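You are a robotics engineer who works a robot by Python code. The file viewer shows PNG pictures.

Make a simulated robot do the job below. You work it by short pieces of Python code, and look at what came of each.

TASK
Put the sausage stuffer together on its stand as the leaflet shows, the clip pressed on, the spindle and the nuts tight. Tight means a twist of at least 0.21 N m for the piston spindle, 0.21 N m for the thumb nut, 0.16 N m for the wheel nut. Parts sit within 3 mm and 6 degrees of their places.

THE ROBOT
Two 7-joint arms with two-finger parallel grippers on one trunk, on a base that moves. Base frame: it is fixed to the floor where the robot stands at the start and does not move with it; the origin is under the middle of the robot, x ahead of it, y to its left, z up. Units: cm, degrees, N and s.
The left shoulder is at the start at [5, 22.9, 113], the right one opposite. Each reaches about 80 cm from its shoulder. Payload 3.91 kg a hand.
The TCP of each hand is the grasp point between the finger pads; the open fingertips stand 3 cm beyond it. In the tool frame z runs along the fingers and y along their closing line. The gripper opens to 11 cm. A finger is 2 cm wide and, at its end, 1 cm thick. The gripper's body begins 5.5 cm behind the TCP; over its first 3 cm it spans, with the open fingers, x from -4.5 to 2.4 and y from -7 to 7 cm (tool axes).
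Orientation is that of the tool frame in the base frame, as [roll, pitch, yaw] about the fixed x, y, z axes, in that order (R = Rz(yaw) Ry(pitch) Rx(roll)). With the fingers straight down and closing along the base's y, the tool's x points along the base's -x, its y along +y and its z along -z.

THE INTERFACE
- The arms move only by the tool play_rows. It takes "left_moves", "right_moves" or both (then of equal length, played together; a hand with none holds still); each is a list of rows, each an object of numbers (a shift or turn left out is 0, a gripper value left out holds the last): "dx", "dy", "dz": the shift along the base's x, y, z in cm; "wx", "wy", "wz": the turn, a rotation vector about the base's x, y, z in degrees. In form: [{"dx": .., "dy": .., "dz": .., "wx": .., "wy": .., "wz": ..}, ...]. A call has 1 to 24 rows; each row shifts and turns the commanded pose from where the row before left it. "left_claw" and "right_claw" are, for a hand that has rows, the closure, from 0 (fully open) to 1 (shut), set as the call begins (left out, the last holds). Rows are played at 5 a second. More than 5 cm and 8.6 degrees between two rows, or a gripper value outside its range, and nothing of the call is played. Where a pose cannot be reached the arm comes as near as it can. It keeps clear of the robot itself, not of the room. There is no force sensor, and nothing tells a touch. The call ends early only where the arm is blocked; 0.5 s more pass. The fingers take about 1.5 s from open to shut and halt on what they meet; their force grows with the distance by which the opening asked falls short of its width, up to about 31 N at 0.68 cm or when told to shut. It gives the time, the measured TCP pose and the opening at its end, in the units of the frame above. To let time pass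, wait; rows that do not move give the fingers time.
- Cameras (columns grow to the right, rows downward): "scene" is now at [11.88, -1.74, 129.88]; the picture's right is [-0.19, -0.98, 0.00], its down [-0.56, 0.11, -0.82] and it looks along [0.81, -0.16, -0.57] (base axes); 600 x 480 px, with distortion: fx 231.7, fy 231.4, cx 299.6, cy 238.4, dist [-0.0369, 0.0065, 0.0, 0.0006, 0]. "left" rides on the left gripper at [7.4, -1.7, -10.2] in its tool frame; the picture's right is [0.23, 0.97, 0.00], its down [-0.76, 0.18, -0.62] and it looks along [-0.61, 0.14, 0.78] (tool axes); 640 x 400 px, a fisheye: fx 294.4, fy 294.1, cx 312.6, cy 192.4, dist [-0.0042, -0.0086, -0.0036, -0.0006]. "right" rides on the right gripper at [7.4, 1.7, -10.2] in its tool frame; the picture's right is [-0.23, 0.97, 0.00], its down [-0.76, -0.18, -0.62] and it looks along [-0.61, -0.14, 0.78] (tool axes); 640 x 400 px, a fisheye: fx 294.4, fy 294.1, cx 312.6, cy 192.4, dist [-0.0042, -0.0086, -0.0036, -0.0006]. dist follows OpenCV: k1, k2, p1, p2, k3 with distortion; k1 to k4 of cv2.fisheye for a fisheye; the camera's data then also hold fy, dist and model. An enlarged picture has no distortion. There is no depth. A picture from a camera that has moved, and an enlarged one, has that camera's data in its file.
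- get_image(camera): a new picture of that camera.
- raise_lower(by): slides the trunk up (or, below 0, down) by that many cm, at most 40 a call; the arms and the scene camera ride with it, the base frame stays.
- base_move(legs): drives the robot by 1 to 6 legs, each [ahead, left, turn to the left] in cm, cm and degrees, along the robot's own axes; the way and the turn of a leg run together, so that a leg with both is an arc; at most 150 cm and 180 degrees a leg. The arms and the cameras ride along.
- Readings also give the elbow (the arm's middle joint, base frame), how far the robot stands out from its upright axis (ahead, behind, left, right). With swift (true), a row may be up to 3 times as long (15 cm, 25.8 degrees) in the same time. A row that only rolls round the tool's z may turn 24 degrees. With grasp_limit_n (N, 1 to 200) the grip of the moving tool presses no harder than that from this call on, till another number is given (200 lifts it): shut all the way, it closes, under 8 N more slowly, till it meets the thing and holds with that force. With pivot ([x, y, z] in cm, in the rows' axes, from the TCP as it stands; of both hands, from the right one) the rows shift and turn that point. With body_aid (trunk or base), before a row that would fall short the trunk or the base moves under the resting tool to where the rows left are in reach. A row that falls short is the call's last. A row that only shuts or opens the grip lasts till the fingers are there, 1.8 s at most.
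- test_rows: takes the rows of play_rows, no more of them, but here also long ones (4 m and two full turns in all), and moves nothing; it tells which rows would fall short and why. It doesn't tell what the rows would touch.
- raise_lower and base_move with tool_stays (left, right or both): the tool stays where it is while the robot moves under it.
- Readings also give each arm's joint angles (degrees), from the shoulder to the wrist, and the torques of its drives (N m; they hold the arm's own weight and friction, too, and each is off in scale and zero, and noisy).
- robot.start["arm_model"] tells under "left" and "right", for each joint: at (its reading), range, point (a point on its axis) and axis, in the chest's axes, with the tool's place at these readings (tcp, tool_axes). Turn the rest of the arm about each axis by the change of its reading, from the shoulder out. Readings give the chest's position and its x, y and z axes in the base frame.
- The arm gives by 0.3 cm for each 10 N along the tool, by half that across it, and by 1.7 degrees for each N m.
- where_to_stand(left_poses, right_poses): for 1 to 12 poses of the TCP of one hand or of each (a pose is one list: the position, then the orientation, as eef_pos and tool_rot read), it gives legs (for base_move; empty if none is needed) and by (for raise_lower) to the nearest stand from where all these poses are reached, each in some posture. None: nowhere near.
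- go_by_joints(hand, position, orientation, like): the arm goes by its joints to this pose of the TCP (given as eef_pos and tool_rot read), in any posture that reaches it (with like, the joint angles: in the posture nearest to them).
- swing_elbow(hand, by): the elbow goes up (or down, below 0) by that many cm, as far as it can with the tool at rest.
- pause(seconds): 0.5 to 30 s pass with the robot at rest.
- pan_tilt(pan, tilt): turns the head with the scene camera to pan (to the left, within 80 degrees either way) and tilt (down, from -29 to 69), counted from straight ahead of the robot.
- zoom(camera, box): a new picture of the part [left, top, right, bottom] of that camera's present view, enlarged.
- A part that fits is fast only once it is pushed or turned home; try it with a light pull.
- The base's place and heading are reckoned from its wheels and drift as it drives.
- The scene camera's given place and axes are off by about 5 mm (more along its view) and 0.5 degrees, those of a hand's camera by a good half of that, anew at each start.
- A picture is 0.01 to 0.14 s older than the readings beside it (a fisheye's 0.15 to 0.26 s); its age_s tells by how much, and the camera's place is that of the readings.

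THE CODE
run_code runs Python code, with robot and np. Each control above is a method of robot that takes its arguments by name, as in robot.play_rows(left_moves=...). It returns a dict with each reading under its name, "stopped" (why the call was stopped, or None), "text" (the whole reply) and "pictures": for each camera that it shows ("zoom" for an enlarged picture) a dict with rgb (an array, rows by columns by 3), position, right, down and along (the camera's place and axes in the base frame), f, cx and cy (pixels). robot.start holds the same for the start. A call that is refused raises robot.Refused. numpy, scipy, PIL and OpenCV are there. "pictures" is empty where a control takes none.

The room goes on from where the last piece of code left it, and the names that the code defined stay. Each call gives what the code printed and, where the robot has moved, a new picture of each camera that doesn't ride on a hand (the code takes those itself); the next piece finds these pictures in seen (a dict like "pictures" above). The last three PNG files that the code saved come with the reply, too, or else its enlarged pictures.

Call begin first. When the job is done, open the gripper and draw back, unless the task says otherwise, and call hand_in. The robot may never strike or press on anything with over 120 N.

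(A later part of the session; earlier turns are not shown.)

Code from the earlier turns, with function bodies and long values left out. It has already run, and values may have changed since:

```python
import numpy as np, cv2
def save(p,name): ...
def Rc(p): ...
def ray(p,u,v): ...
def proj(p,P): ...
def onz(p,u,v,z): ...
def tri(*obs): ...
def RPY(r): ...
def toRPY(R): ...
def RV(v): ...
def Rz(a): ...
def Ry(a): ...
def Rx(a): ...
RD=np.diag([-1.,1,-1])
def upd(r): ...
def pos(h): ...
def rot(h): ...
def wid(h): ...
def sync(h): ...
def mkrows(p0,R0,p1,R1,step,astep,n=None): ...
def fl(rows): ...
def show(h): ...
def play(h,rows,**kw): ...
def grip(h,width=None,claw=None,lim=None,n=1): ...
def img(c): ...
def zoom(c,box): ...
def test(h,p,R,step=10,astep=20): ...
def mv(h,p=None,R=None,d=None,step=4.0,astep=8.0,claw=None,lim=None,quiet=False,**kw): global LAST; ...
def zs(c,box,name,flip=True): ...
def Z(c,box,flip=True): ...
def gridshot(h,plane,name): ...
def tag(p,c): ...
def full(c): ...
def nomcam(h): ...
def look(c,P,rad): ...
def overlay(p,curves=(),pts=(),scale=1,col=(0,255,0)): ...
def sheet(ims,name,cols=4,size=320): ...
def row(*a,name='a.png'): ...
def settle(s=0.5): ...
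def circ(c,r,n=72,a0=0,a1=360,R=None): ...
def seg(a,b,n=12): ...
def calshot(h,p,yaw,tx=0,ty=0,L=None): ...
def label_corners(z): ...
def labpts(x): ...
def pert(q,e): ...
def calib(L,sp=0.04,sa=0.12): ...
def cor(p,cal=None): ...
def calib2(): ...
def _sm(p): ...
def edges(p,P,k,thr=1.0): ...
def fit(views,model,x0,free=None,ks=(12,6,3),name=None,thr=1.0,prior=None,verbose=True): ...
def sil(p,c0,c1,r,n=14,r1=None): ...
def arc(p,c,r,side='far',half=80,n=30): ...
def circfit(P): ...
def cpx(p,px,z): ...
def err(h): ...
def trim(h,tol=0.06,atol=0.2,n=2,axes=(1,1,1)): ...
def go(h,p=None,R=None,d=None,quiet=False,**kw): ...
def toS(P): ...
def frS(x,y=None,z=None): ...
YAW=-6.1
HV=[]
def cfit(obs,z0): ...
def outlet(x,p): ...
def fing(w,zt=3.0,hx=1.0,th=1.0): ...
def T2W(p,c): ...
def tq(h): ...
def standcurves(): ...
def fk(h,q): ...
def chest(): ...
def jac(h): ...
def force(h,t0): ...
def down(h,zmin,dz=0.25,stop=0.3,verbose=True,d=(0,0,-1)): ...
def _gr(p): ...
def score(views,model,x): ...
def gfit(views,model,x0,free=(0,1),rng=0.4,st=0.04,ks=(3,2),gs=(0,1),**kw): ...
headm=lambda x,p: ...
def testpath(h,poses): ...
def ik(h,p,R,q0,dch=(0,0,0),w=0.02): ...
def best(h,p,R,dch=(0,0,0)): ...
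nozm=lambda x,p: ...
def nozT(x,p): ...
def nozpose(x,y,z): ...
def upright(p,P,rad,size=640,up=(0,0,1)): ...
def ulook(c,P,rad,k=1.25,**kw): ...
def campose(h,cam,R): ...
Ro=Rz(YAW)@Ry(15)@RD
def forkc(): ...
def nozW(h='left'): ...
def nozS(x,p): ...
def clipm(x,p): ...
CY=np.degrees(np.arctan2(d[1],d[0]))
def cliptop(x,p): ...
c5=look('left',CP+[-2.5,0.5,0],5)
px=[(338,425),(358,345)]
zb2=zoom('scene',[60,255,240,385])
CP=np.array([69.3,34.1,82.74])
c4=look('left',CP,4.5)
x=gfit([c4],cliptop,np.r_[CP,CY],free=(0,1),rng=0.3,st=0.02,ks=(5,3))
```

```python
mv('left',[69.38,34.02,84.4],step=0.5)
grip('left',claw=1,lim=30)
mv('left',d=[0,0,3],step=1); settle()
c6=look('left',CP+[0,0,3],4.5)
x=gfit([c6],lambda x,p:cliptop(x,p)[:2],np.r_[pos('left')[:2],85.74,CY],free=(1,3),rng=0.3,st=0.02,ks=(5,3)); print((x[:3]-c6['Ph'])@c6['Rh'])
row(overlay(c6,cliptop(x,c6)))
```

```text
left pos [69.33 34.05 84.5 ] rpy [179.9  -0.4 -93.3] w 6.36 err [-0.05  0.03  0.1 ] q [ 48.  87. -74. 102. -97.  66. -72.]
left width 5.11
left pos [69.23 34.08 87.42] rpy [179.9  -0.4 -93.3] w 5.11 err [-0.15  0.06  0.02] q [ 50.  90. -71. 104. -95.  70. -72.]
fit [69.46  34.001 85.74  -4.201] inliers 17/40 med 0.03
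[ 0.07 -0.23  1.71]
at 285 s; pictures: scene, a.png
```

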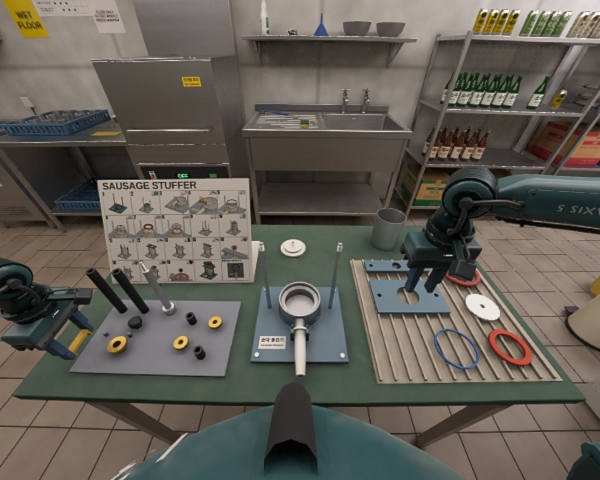

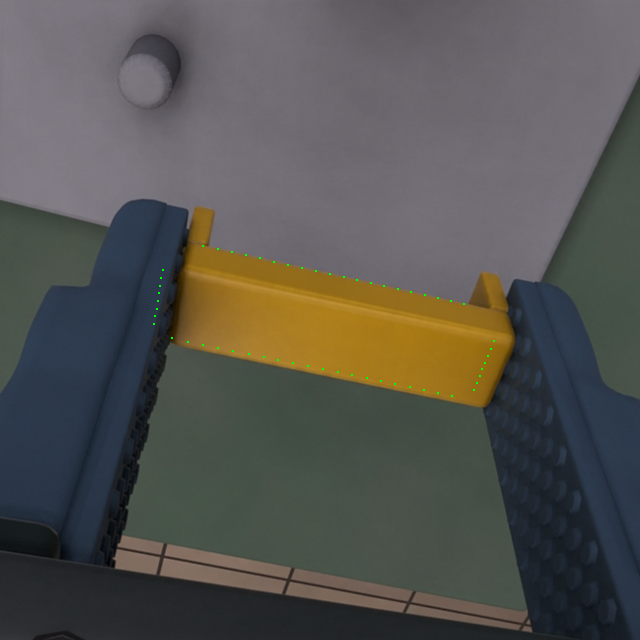

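```python
mv('left',[67,32,100],step=3)
mv('left',[64,10,100],Rz(40)@RD,step=3)
mv('left',frS(-11,0,96),Rz(YAW)@RD,step=3)
go('left',frS(-8.6,0.03,89.3),step=1.5)
mv('right',campose('right',frS(-8.6,-17,101),Ro),Ro,step=2); settle()
a=ulook('left',frS(-8.6,0,85),4); b=ulook('right',frS(-8.6,0,85.5),3.5,k=1.5)
def forkfront():
    return [frS(seg([-9.2,s*2.2,82],[-9.2,s*2.2,84.6])) for s in (1,-1)]
row(overlay(a,forkfront()),b)
```

```text
left pos [66.92 32.11 99.92] rpy [179.9  -0.4 -93.3] w 5.11 err [-0.08  0.11 -0.08] q [ 59.  98. -59. 116. -86.  89. -69.]
left pos [ 63.77  10.13 100.11] rpy [-180.    -0.4 -140. ] w 5.11 err [-0.23  0.13  0.11] q [ 64.  64. -58. 136. -91. 103. -66.]
left pos [ 65.58 -14.4   95.99] rpy [179.8  -0.2 173.7] w 5.11 err [ 0.05  0.14 -0.01] q [  77.   16.  -82.  108. -100.   98.  -89.]
left [ 67.86 -14.85  89.36] err [-0.06 -0.08  0.06] [ 0.07 -0.31 -0.1 ] w 5.11 q [  72.   15.  -88.  101. -108.   91.  -95.]
right pos [ 70.32 -33.86  89.29] rpy [-179.6  -14.9  173.7] w 2.97 err [-0.09  0.01  0.06] q [  97.   38. -119.   96.  -74.   75. -128.]
at 295 s; pictures: scene, a.png
```

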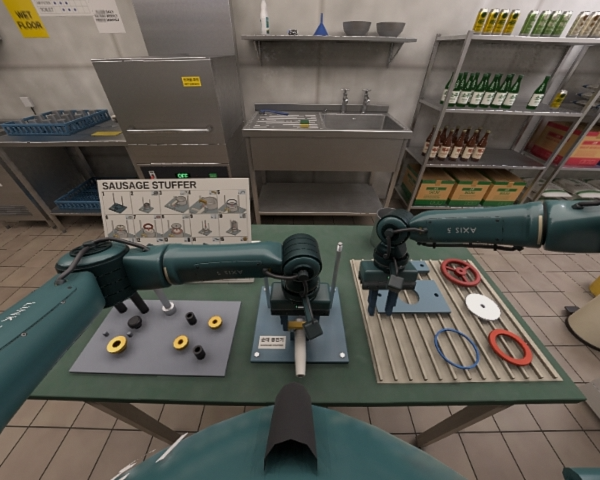

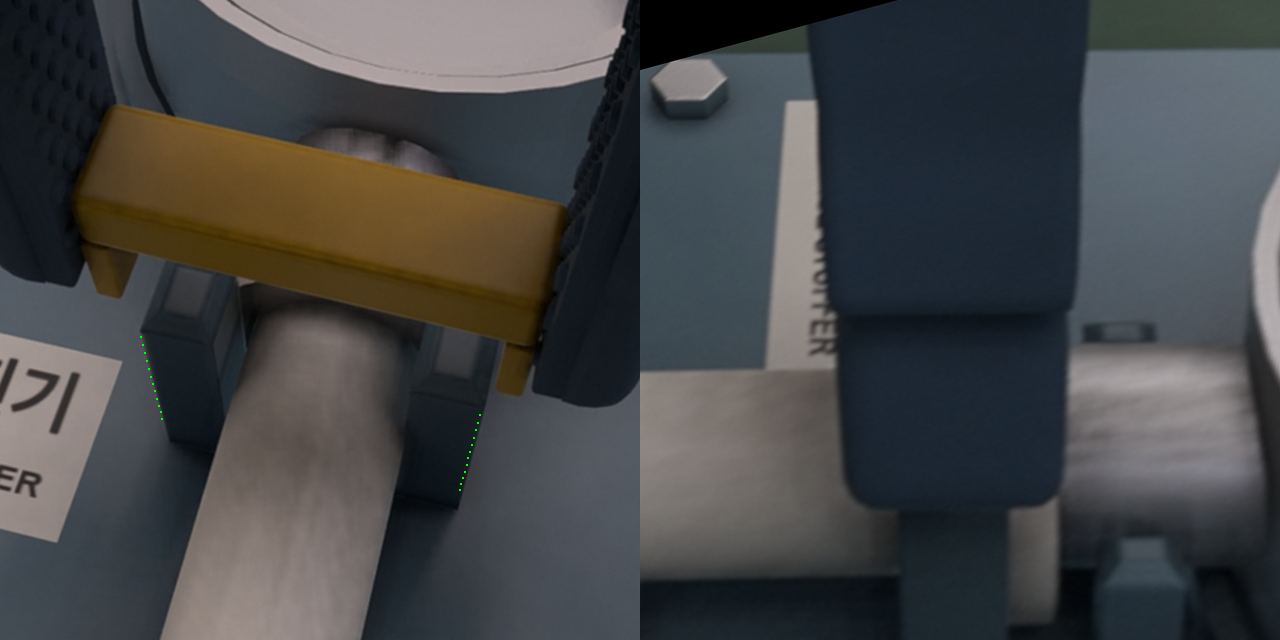

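```python
def onplane(p,u,v,P0,n):
    d=ray(p,u,v); o=p['position']; return o+d*((np.array(P0)-o)@n)/(d@n)
ex=Rz(YAW)@[1,0,0]; ey=Rz(YAW)@[0,1,0]
for u,v in [(121,297),(497,391),(98,293),(521,396),(141,332),(483,409)]: print(toS(onplane(a,u,v,frS(-9.3 if u not in(141,483) else -9.2,0,0),ex)))
mv('left',d=ey*0.08,quiet=True)
down('left',87.0,dz=0.2,stop=0.5); settle()
a=ulook('left',frS(-8.6,0,85),4); row(a,ulook('right',frS(-8.6,0,85.5),3.5,k=1.5))
```

```text
[-9.3   2.26 85.79]
[-9.3  -2.32 85.58]
[-9.3   2.56 85.75]
[-9.3  -2.6  85.59]
[-9.2   2.18 84.74]
[-9.2  -2.22 84.8 ]
z 89.09 e [-0.14  0.03 -0.01] w [-0.02 -0.2  -0.1 ] F [-0. -0. -0.]
z 88.96 e [-0.14 -0.05  0.06] w [-0.02 -0.2  -0.1 ] F [ 0.3  0.  -0.1]
z 88.78 e [-0.1   0.02  0.08] w [-0.02 -0.2  -0.1 ] F [ 0.   0.1 -0. ]
z 88.55 e [-0.06  0.02  0.05] w [-0.02 -0.2  -0.1 ] F [0.1 0.  0. ]
z 88.65 e [0.02 0.08 0.35] w [-0.02 -0.2  -0.1 ] F [ 0.  -0.5  1.8]
z 88.19 e [ 0.07 -0.02  0.09] w [ 0.27 -0.33  0.5 ] F [-0.1 -2.8  1.1]
z 88.00 e [ 0.02 -0.02  0.1 ] w [ 0.17 -0.32  0.5 ] F [-0.4 -4.1  1.2]
z 87.62 e [-0.07 -0.22 -0.08] w [ 0.37 -0.34  0.5 ] F [ 0.  -0.9  0.8]
z 87.64 e [-0.11 -0.01  0.14] w [ 0.26 -0.43  0.5 ] F [ 1.1 -4.4  0.3]
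z 87.41 e [-0.12 -0.05  0.11] w [ 0.37 -0.34  0.5 ] F [ 0.1 -1.7 -0. ]
z 87.42 e [-0.12 -0.06  0.32] w [ 0.28 -0.23  0.5 ] F [-0.5 -2.3  6.8]
z 87.42 e [-0.12 -0.07  0.42] w [ 0.28 -0.23  0.5 ] F [-0.7 -1.   9.6]
at 302 s; pictures: scene, a.png
```

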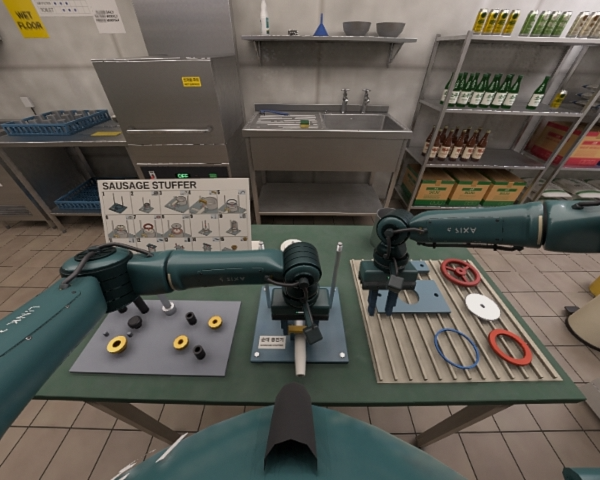

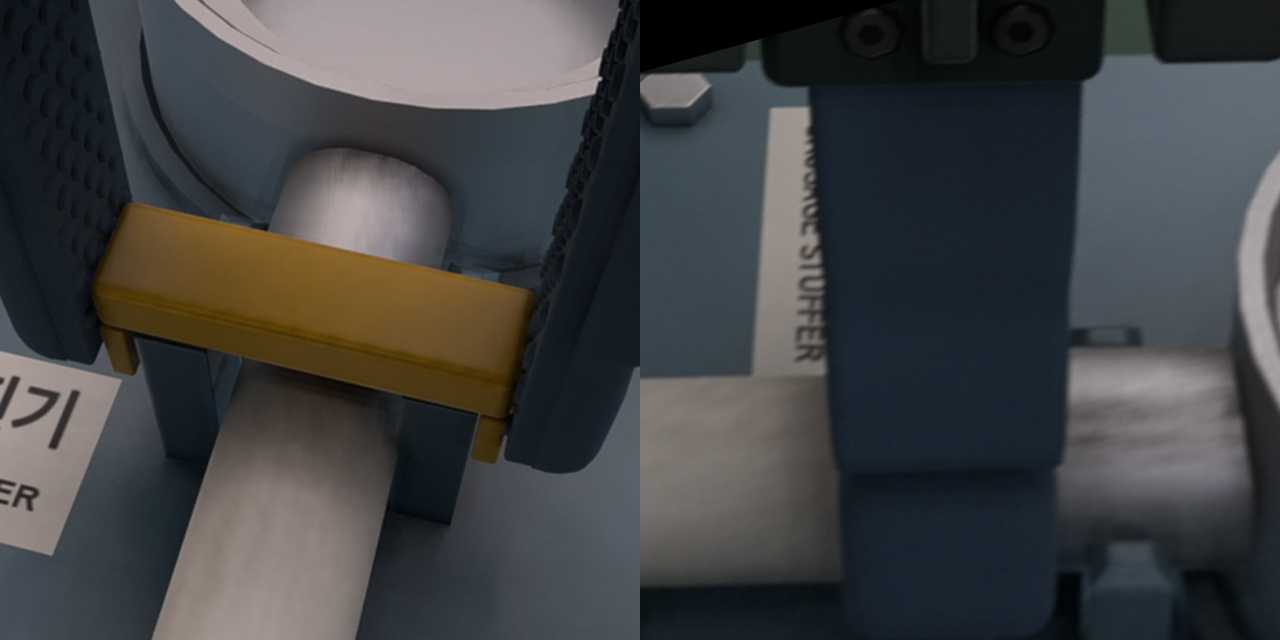

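```python
t0=tq('left'); 
def rep(h,t0,lab=''):
    e,w=err(h); F=force(h,t0); print(lab,'z %.2f'%pos(h)[2],'e',e,'w',w,'F',F[:3].round(1),'wid',wid(h))
for i in range(4):
    mv('left',d=[0,0,-0.17],quiet=True); rep('left',t0)
settle(); rep('left',t0)
mv('left',d=[0,0,1.0],quiet=True,step=0.3); rep('left',t0,'neutral'); t1=tq('left')
for i in range(3):
    mv('left',d=[0,0,0.12],quiet=True); rep('left',t1,'pull')
settle(); a2=ulook('left',frS(-8.6,0,85),4); row(a,a2)
```

```text
z 87.42 e [-0.13 -0.07  0.59] w [ 0.37 -0.34  0.5 ] F [-1.2  1.3  3.8] wid 5.11
 z 87.42 e [-0.13 -0.08  0.76] w [ 0.38 -0.24  0.5 ] F [-2.   2.2  8.6] wid 5.11
!! ['t: 303.0', "left joints allow a turn about the tool's z of: [80.0, -280.0]"]
 z 87.42 e [-0.13 -0.08  0.93] w [ 0.38 -0.24  0.5 ] F [-2.6  3.1 12.7] wid 5.11
!! ['t: 303.3', "left joints allow a turn about the tool's z of: [80.0, -280.0]"]
 z 87.42 e [-0.13 -0.08  1.1 ] w [ 0.27 -0.33  0.4 ] F [-2.7  3.  14.8] wid 5.11
 z 87.42 e [-0.13 -0.08  1.1 ] w [ 0.36 -0.44  0.4 ] F [-1.6  2.  15.1] wid 5.11
neutral z 87.43 e [-0.14 -0.1   0.11] w [ 0.36 -0.44  0.4 ] F [ 0.6 -3.1 -8.2] wid 5.11
pull z 87.43 e [-0.14 -0.1  -0.01] w [ 0.36 -0.44  0.4 ] F [-0.   0.6 -2.5] wid 5.11
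pull z 87.43 e [-0.14 -0.1  -0.13] w [ 0.37 -0.34  0.4 ] F [ 0.9 -1.2 -6.7] wid 5.11
pull z 87.43 e [-0.14 -0.1  -0.25] w [ 0.37 -0.34  0.4 ] F [ 1.2 -1.7 -9.1] wid 5.11
at 307 s; pictures: scene, a.png
```

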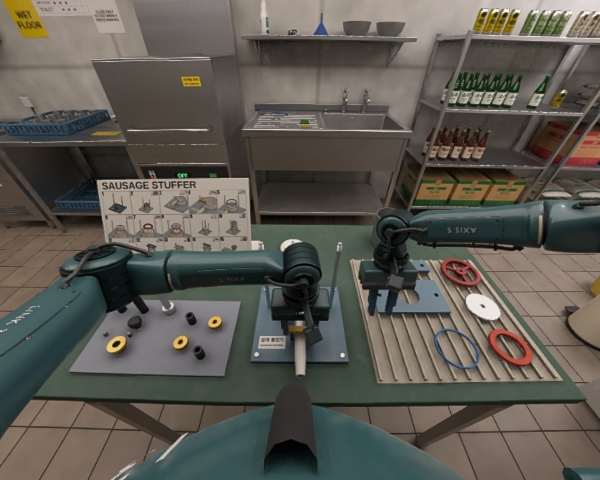

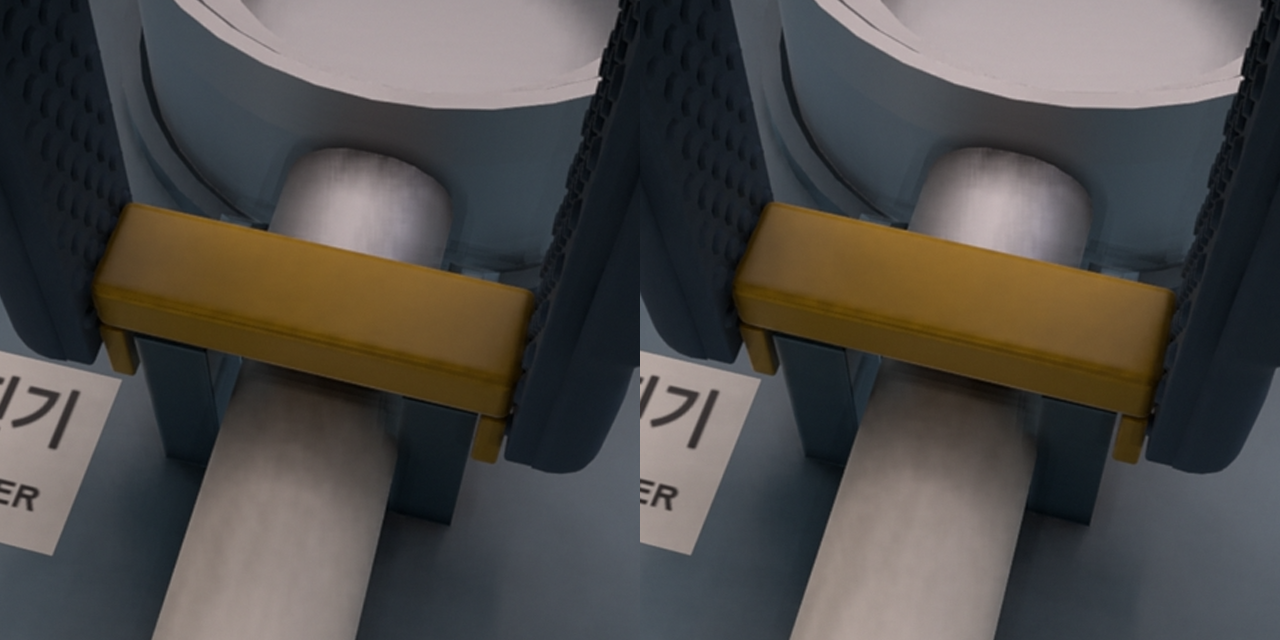

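```python
mv('left',d=[0,0,-0.33],quiet=True)
grip('left',7)
mv('left',d=[0,0,4],step=1,quiet=True); mv('left',frS(-11,0,97),step=2,quiet=True); settle()
a=ulook('left',frS(-8.6,0,85),4); b=ulook('right',frS(-8.6,0,84.5),4,k=1.5); row(a,b,name='a.png')
mv('left',[63,12,106],Rz(15)@RD,step=3)
GP=frS(-11.5,-35.8,80.9)
mv('right',frS(-6,-24,98),Rz(YAW)@RD,step=3,quiet=True)
grip('right',11)
GV=[]
for yaw in (-6,-126):
    mv('right',GP+[0,0,13],Rz(yaw)@RD); settle(); GV.append(look('right',GP,7))
row(*GV,name='b.png')
```

```text
left width 7.03
left pos [ 62.97  11.91 105.94] rpy [-180.     0.5 -165. ] w 7.03 err [-0.03 -0.09 -0.06] q [ 86.  70. -68. 136. -78. 103. -92.]
right width 11.02
right pos [ 61.07 -50.04  93.98] rpy [180.    0.1 173.8] w 11.02 err [-0.16  0.05  0.08] q [ 112.   82. -123.  122.  -93.   79. -141.]
right pos [ 61.14 -50.08  93.92] rpy [-179.9   -0.3   53.7] w 11.02 err [-0.09  0.01  0.02] q [ 104.   82. -114.  121.  -94.   80.  -21.]
at 321 s; pictures: scene, a.png, b.png
```

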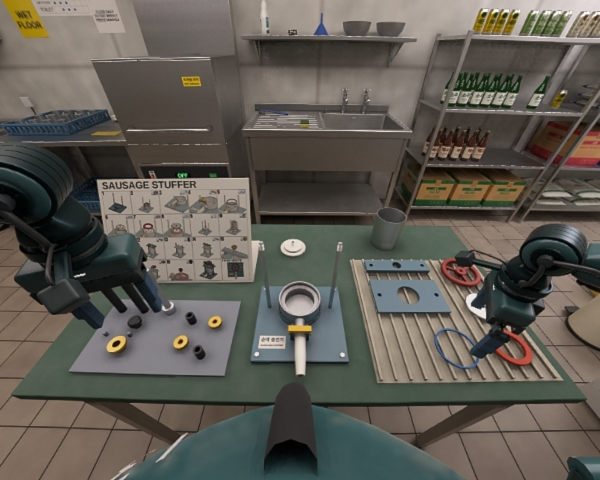

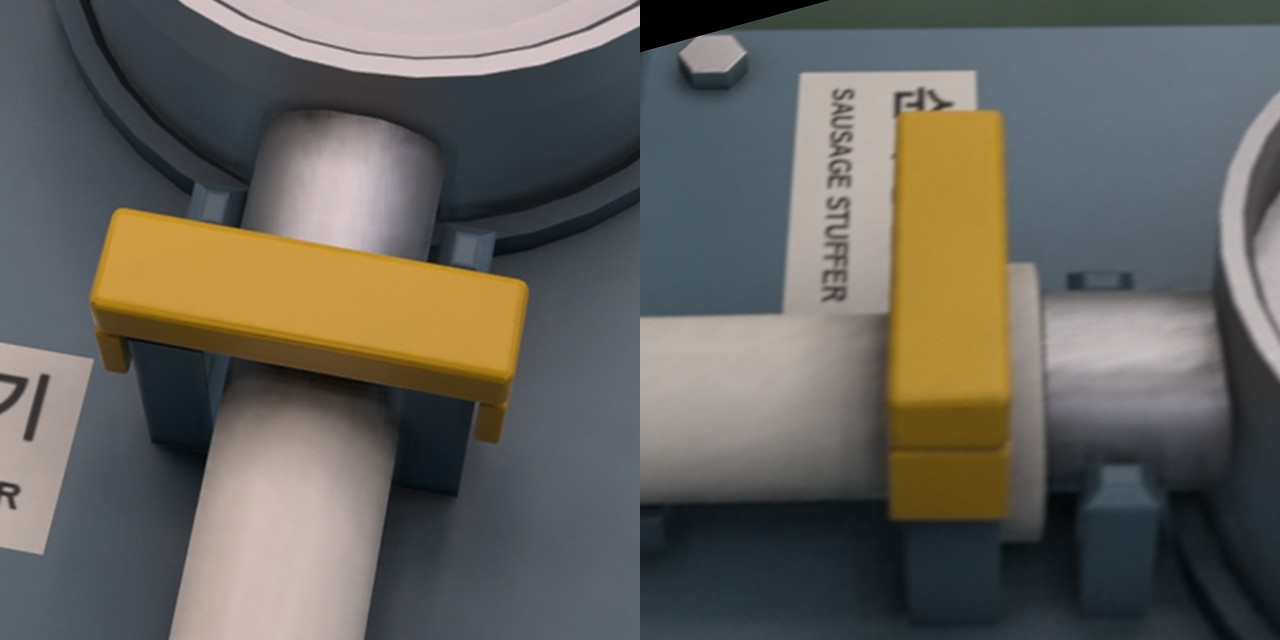

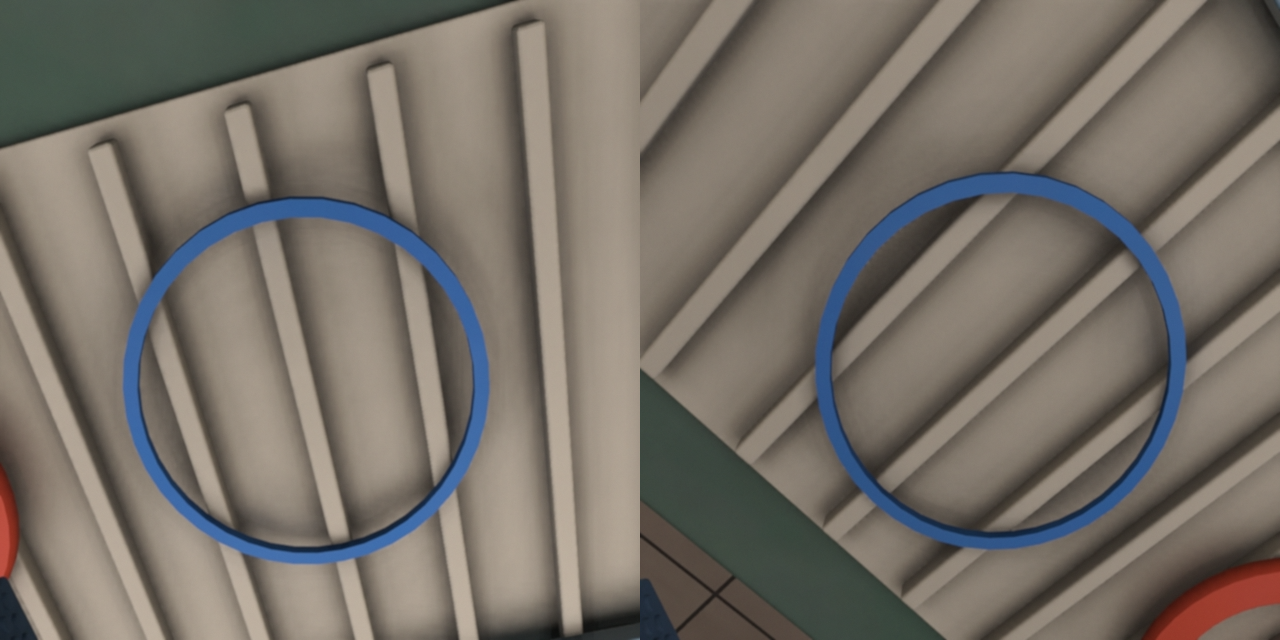

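```python
a,b=GV
x0=cfit([(a,[(124,380),(490,380),(306,199),(306,564)]),(b,[(816,360),(1186,360),(1001,174),(1001,549)])],81.2); print(x0)
gm=lambda x,p:[arc(p,x[:3],x[3],'far',100),arc(p,x[:3],x[4],'near',70),arc(p,x[:3]-[0,0,x[5]],x[4],'far',60)]
xg=fit(GV,gm,np.r_[x0,x0[3]-0.42,0.3],ks=(4,3,2),name='a.png')
print(toS(xg[:3]))
for pa,pb in [((380,68),(655,365)),((238,107),(746,451)),((101,149),(829,531))]:
    print(toS(onz(a,*pa,80.9)),toS(onz(b,pb[0]-640,pb[1],80.9)))
print([toS(onz(a,u,v,80.9)) for u,v in [(367,70),(393,64),(517,27),(545,22)]])
```

```text
[ 61.64 -50.8   81.49   4.71]
fit [ 61.657 -50.828  81.188   4.861   4.291   0.018] inliers 61/180 med 0.30
[-11.   -36.49  81.19]
[-17.58 -33.34  80.9 ] [-17.38 -30.11  80.9 ]
[-17.59 -36.52  80.9 ] [-17.47 -33.19  80.9 ]
[-17.52 -39.76  80.9 ] [-17.6  -36.39  80.9 ]
[array([-17.6 , -33.62,  80.9 ]), array([-17.58, -33.06,  80.9 ]), array([-17.62, -30.41,  80.9 ]), array([-17.57, -29.83,  80.9 ])]
at 321 s; pictures: a.png
```

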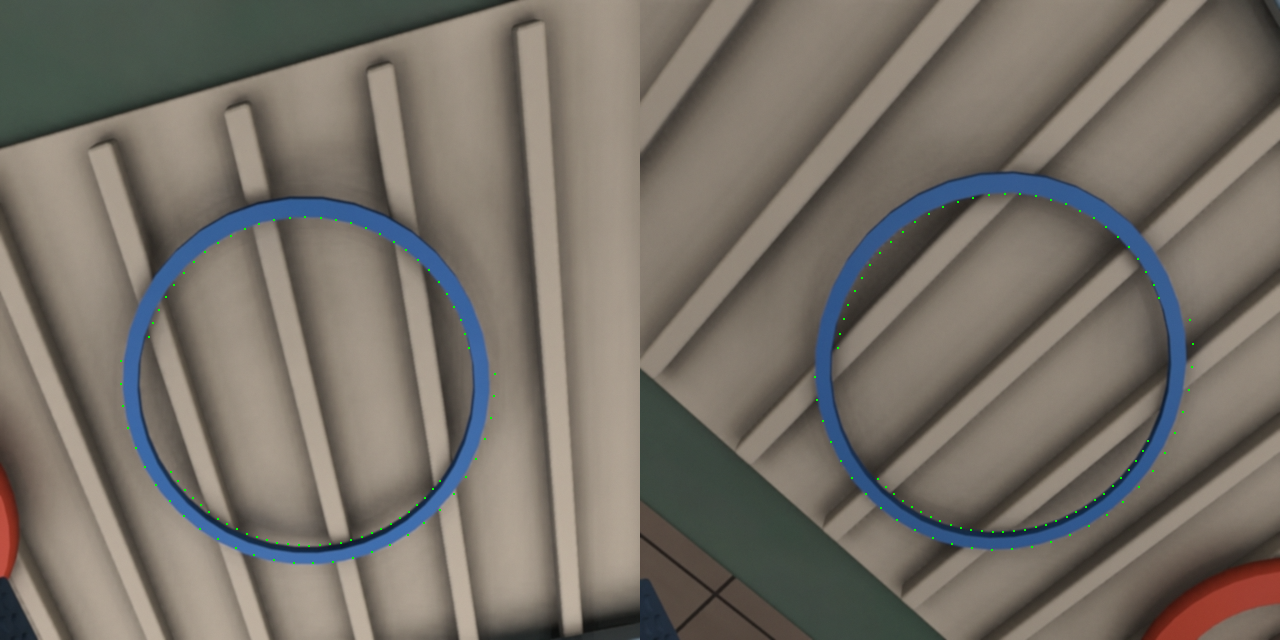

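```python
gm=lambda x,p:[arc(p,x[:3],x[3],'far',80),arc(p,x[:3]-[0,0,x[5]],x[3],'near',80),arc(p,x[:3],x[4],'near',80),arc(p,x[:3]-[0,0,x[5]],x[4],'far',80)]
X=[gfit([p],gm,[61.64,-50.8,81.25,4.73,4.33,0.3],free=(0,1,3,4,5),rng=0.2,st=0.02,ks=(3,2)) for p in GV]
row(*[overlay(p,gm(x,p)) for p,x in zip(GV,X)])
hm=lambda x,p:[circ(x[:3],5.22),circ(x[:3]-[0,0,1.22],3.8),arc(p,x[:3],x[3],'near',60),arc(p,x[:3]-[0,0,1.22],x[4],'far',60),arc(p,x[:3]-[0,0,x[5]],x[4],'far',60)]
for p in HV[:2]: x=gfit([p],hm,[65.055,-38.28,85.33,4.95,4.8,0.3],free=(0,1,3,4,5),rng=0.1,st=0.02,ks=(3,2))
q=upright(HV[1],[65.05,-42.9,84.7],2); row(overlay(q,hm(x,q)),name='b.png')
```

```text
fit [ 61.734 -50.922  81.25    4.741   4.355   0.327] inliers 66/120 med 0.20
fit [ 61.574 -50.79   81.25    4.756   4.364   0.31 ] inliers 86/120 med 0.12
fit [ 65.052 -38.236  85.33    4.947   4.817   0.242] inliers 162/234 med 0.20
fit [ 65.008 -38.301  85.33    4.938   4.78    0.224] inliers 189/234 med 0.10
at 321 s; pictures: a.png, b.png
```

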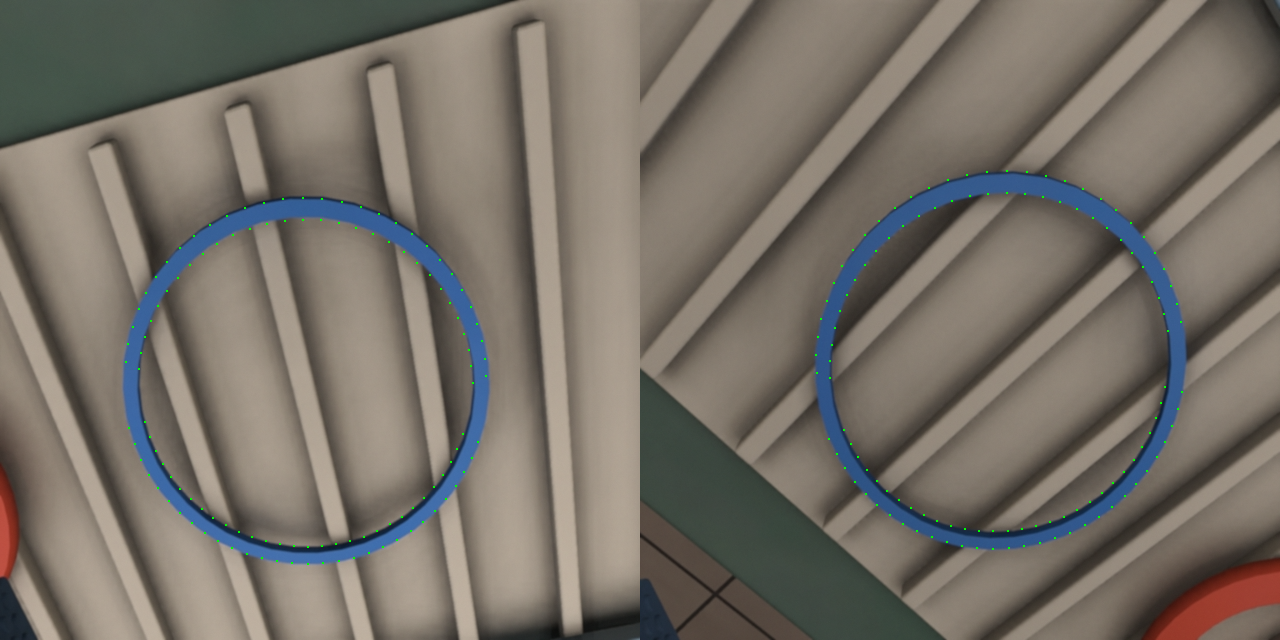

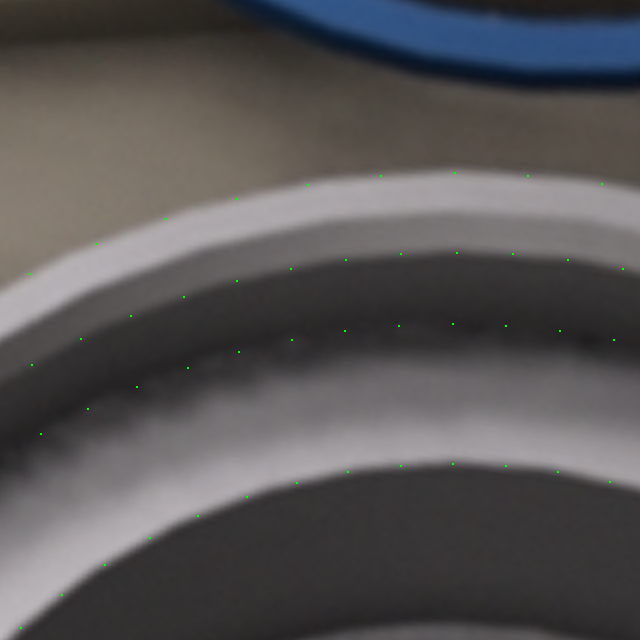

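```python
GP=np.array([61.65,-50.85,81.3])
grip('right',10.6)
go('right',[GP[0],GP[1],88],Rz(YAW-90)@RD,step=2)
go('right',[GP[0],GP[1],85.0],step=1); settle()
g=look('right',GP,7)
x=gfit([g],gm,[GP[0],GP[1],81.3,4.73,4.35,0.3],free=(0,1,2),rng=0.3,st=0.03,ks=(4,3,2)); print(x[:3]-g['Ph'])
row(overlay(g,gm(x,g)))
```

```text
right width 10.56
right [ 61.73 -50.96  87.99] err [ 0.08 -0.11 -0.01] [ 0.09 -0.11 -0.3 ] w 10.56 q [  95.   80. -117.  116.  -99.   70.  -51.]
right [ 61.7  -51.    84.96] err [ 0.05 -0.15 -0.04] [ 0.09 -0.11  0.1 ] w 10.56 q [  91.   77. -118.  114. -102.   65.  -51.]
fit [ 61.663 -50.844  81.492   4.73    4.35    0.3  ] inliers 69/120 med 0.31
[-0.03  0.13 -3.49]
at 327 s; pictures: scene, a.png
```

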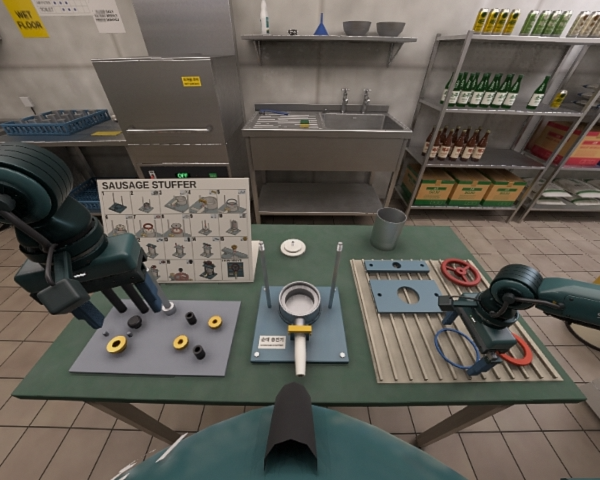

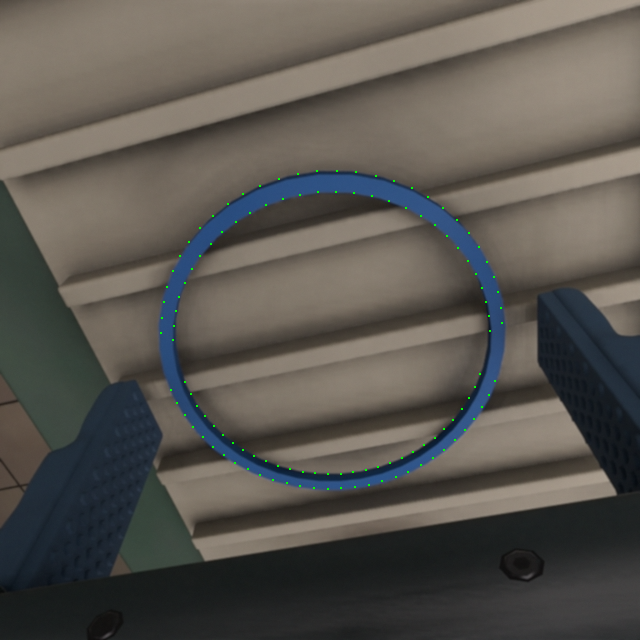

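```python
mv('right',d=[0,0.1,-0.4],quiet=True)
down('right',83.6,dz=0.1,stop=0.16)
```

```text
z 84.42 e [-0.03 -0.04 -0.08] w [ 0.08 -0.21  0.1 ] F [-0. -0. -0.]
z 84.41 e [-0.03 -0.04  0.01] w [ 0.08 -0.21 -0.  ] F [ 2.1 -0.3 -2.8]
z 84.26 e [ 0.08 -0.09 -0.04] w [ 0.09 -0.11  0.1 ] F [ 0.5 -0.2 -0.5]
z 84.15 e [ 0.02 -0.03 -0.05] w [-0.02 -0.2   0.1 ] F [ 4.6  0.  -1. ]
z 84.14 e [-0.02 -0.02  0.04] w [ 0.09 -0.11  0.1 ] F [ 1.3 -0.8  2.1]
z 84.13 e [-0.01 -0.02  0.13] w [0.  0.  0.1] F [ 1.1 -1.5  5.5]
z 84.13 e [-0.01 -0.02  0.23] w [ 0.1  -0.01  0.1 ] F [1.7 2.2 6.3]
at 330 s; pictures: scene
```

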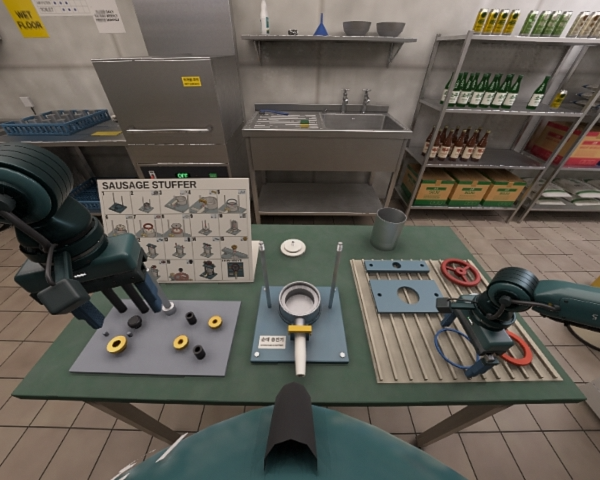

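```python
mv('right',d=[0,0,0.25])
grip('right',claw=1,lim=14); show('right')
mv('right',d=[0,0,2],step=0.5); settle()
g=look('right',GP+[0,0,2],7)
def ringT(ro,ri,th):
    def m(x,p):
        Rn=Ry(x[3])@Rx(x[4]); c=np.array(x[:3]); n=Rn[:,2]; W=lambda q:T2W(p,q)
        return [W(circ(c,ro,30,115,245,R=Rn)),W(circ(c+n*th,ro,30,-65,65,R=Rn)),W(circ(c,ri,30,-70,70,R=Rn)),W(circ(c+n*th,ri,30,110,250,R=Rn))]
    return m
xg=gfit([g],ringT(4.73,4.35,0.3),[0,0,2.68,0,0],free=range(5),rng=0.3,st=0.03,ks=(4,3,2),name='a.png')
```

```text
right pos [ 61.64 -50.77  84.13] rpy [-180.    -0.1   84. ] w 10.6 err [-0.01 -0.02 -0.02] q [  90.   77. -119.  113. -102.   64.  -50.]
right width 9.38
right pos [ 61.65 -50.83  84.13] rpy [-180.    -0.1   84. ] w 9.38 err [ 0.   -0.08 -0.02] q [  90.   77. -118.  113. -102.   64.  -51.]
right pos [ 61.61 -50.91  85.98] rpy [-180.    -0.1   84. ] w 9.38 err [-0.04 -0.16 -0.17] q [  92.   78. -117.  115. -101.   67.  -51.]
fit [ 0.079 -0.017  2.741  0.036 -0.015] inliers 82/120 med 0.24
at 334 s; pictures: scene, a.png
```

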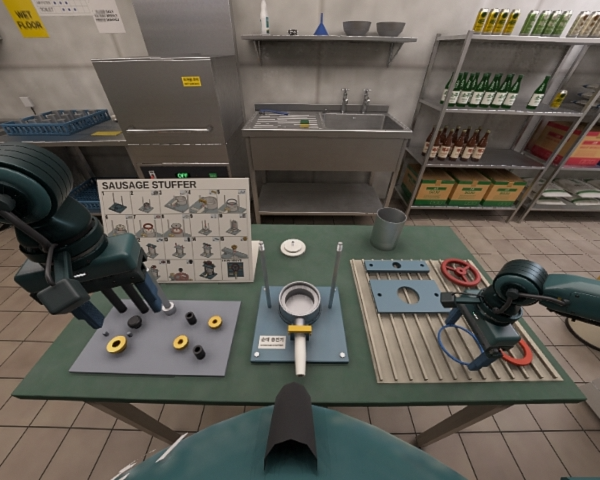

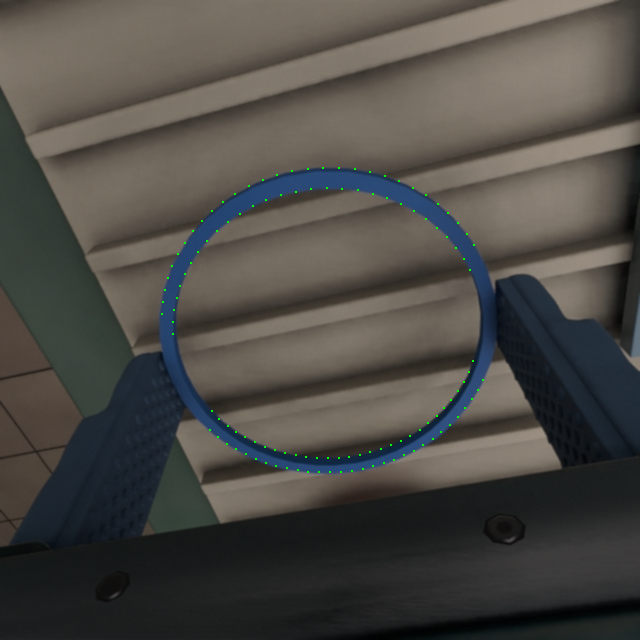

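```python
mv('right',[62,-48,100],step=3,quiet=True)
mv('right',[66,-36,109.5],Rz(YAW-30)@RD,step=3)
RA=Rz(YAW-30)@RD
go('right',frS(-0.1,0,109.5),RA,step=3)
go('right',frS(-0.1,0,90.5),step=2); settle()
g=look('right',frS(0,0,86),7.5)
headm=lambda x,p:[arc(p,x[:3],5.22,'near',110,40),circ(x[:3]-[0,0,1.22],3.8,50)]
x=gfit([g],headm,frS(-0.1,0,85.55),free=(0,1,2),rng=0.3,st=0.03,ks=(4,3,2)); print(toS(x), 'gasket',toS(T2W(g,xg[:3])))
row(overlay(g,headm(x,g)+ringT(4.73,4.35,0.3)(xg,g)))
```

```text
right pos [ 66.1  -36.07 109.4 ] rpy [179.9  -0.1 143.7] w 9.38 err [ 0.1  -0.07 -0.1 ] q [109.  56. -93. 117. -74.  97. -87.]
right [ 76.41 -15.73 109.52] err [ 0.04 -0.03  0.02] [-0.29 -0.4   0.2 ] w 9.38 q [106.  13. -93.  83. -75.  93. -80.]
right [ 76.28 -15.48  90.6 ] err [-0.09  0.22  0.1 ] [-0.14 -0.02  0.3 ] w 9.38 q [  89.   12. -105.   84.  -89.   75.  -78.]
fit [ 76.292 -15.491  85.554] inliers 62/90 med 0.09
[-0.2   0.2  85.55] gasket [-0.22  0.21 87.85]
at 345 s; pictures: scene, a.png
```

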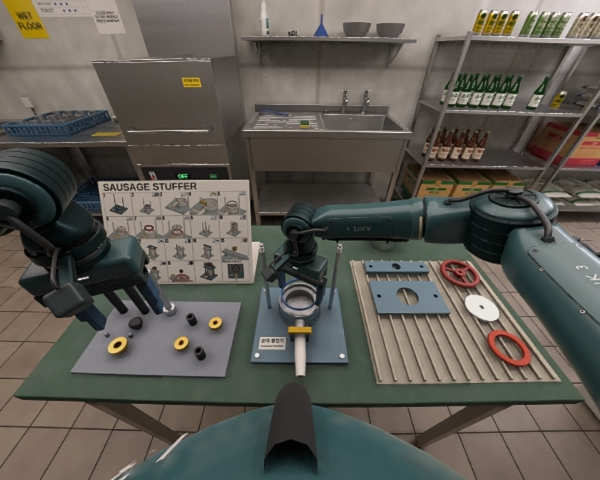

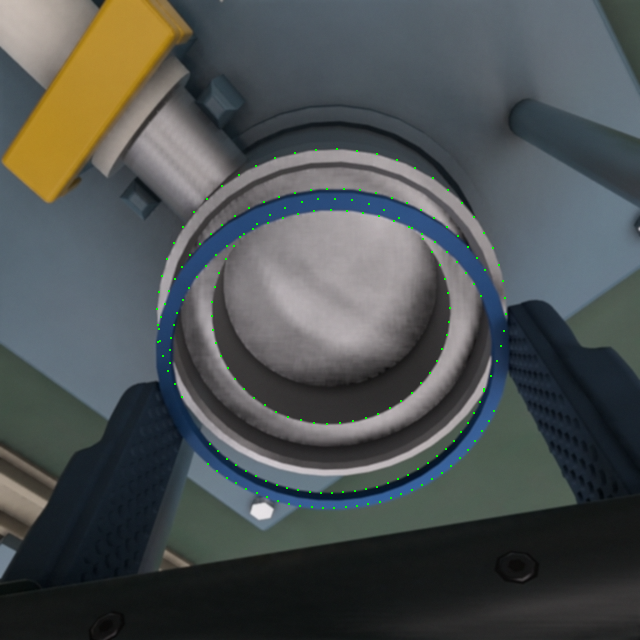

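```python
def servo_ring(h,c_tool,model,x0,P,rad,tol=0.05,n=4,rng=0.3,free=(0,1)):
    for i in range(n):
        settle(); g=look(h,P,rad)
        x=gfit([g],model,x0,free=free,rng=rng,st=0.03,ks=(4,3,2),verbose=False)
        d=(x[:3]-T2W(g,np.array(c_tool)))*[1,1,0]; print('target',toS(x[:3]),'off',d[:2],'z',pos(h)[2],'w',err(h)[1])
        if np.abs(d).max()<tol or i==n-1: break
        mv(h,d=d*0.8,quiet=True)
    return g,x
mv('right',d=[0,0,-1.65],step=0.4)
g,x=servo_ring('right',xg[:3],headm,frS(-0.15,0.1,85.55),frS(0,0,86),7.5)
row(overlay(g,headm(x,g)+ringT(4.73,4.35,0.3)(xg,g)))
```

```text
right pos [ 76.49 -15.75  88.86] rpy [-179.9    0.   144. ] w 9.38 err [ 0.12 -0.05  0.01] q [  88.   12. -106.   82.  -90.   74.  -79.]
target [-0.13  0.01 85.55] off [-0.09  0.01] z 88.9 w [-0.08  0.06  0.1 ]
target [-0.15  0.06 85.55] off [0.05 0.01] z 88.92 w [-0.08  0.06  0.1 ]
target [-0.2   0.12 85.55] off [-0.03  0.01] z 88.97 w [-0.08  0.06  0.1 ]
at 348 s; pictures: scene, a.png
```

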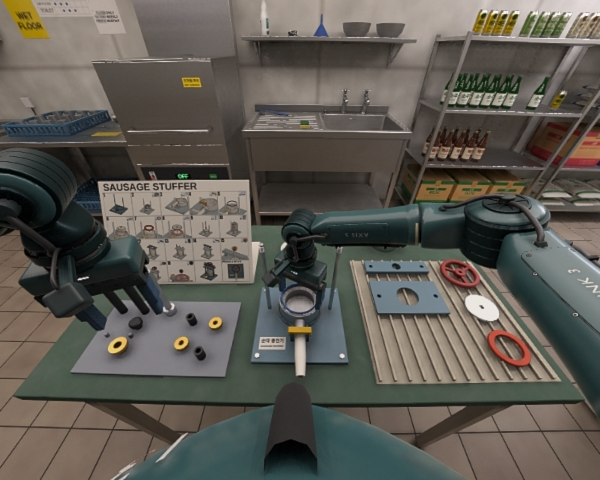

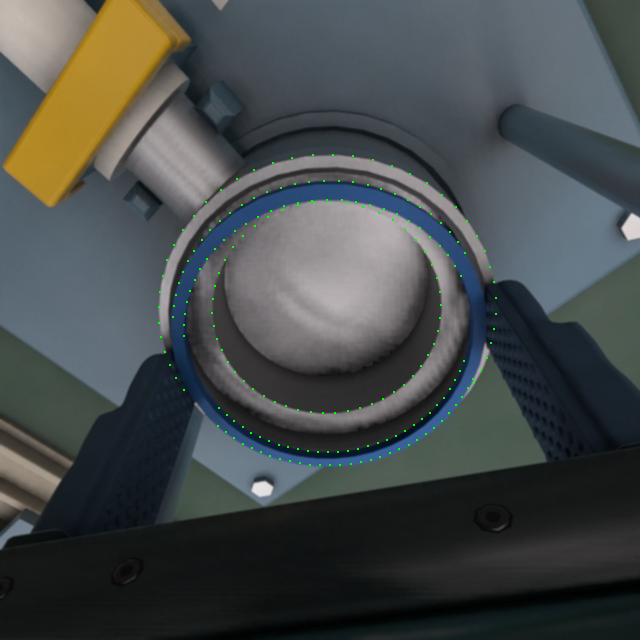

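```python
down('right',88.3,dz=0.12,stop=0.13)
g,x=servo_ring('right',xg[:3],headm,frS(-0.15,0.1,pos('right')[2]-3.0),frS(0,0,86),7.5,n=1)
d=(x[:3]-T2W(g,xg[:3]))[:2]
if np.abs(d).max()<0.1:
    grip('right',10.4); settle()
    mv('right',d=[0,0,5],step=1); settle()
g2=look('right',frS(0,0,85),6.5); row(g,g2)
```

```text
z 88.73 e [0.05 0.01 0.  ] w [-0.08  0.06  0.1 ] F [-0. -0. -0.]
z 88.68 e [0.06 0.   0.07] w [-0.08  0.06  0.1 ] F [ 1.4  0.2 -0.1]
z 88.63 e [ 0.05 -0.03  0.14] w [-0.08  0.06  0.1 ] F [ 1.8  1.2 -0.4]
target [-0.18  0.04 85.63] off [-0.03  0.01] z 88.63 w [-0.08  0.06  0.1 ]
right width 10.41
right pos [ 76.39 -15.64  93.64] rpy [-179.9    0.   144. ] w 10.36 err [0.05 0.04 0.15] q [  92.   13. -103.   85.  -87.   78.  -78.]
at 353 s; pictures: scene, a.png
```

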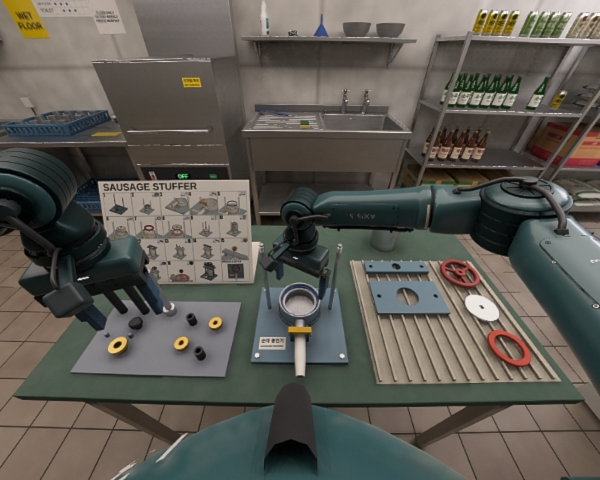

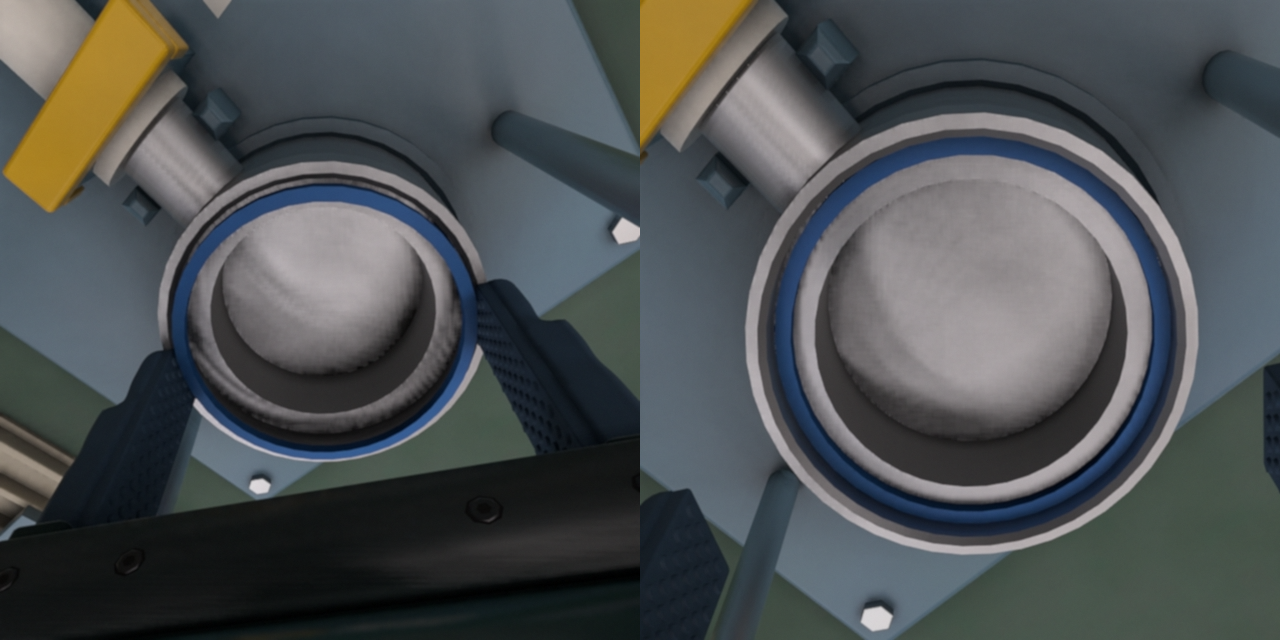

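```python
xh=gfit([g2],headm,frS(-0.15,0.1,85.55),free=(0,1,2),rng=0.2,st=0.03,ks=(3,2))
def gk(x,p):
    Rn=Rx(x[3])@Ry(x[4]); return [circ(x[:3],4.33,60,R=Rn)]
def gk2(x,p): return [arc(p,x[:3],4.33,'near',80),arc(p,x[:3]-[0,0,0.3],4.33,'far',70),arc(p,x[:3],4.33,'far',50)]
x=fit([g2],gk2,xh-[0,0,0.9],ks=(4,3,2)); print(x-xh)
row(overlay(g2,gk2(x,g2)),name='a.png')
mv('right',frS(0,0,109),step=3); mv('right',[66,-40,109],Rz(-20)@RD); settle()
p1=zoom('scene',[275,230,311,262]); p2=zoom('scene',[362,200,415,255]); row(p1,p2,name='b.png')
print(onz(p1,300,270,80.5),onz(p2,280,370,80))
```

```text
fit [ 76.351 -15.629  85.558] inliers 78/90 med 0.13
fit [ 76.353 -15.588  84.801] inliers 49/90 med 0.21
[ 0.    0.04 -0.76]
right pos [ 76.6  -15.69 109.07] rpy [-179.9    0.   144. ] w 10.36 err [0.13 0.02 0.07] q [106.  13. -94.  83. -75.  92. -81.]
right pos [ 65.97 -40.01 109.04] rpy [179.8   0.2 160.4] w 10.36 err [-0.03 -0.01  0.04] q [ 107.   62.  -91.  117.  -77.   98. -110.]
[100.19 -15.17  80.5 ] [100.22 -48.66  80.  ]
at 357 s; pictures: scene, a.png, b.png
```

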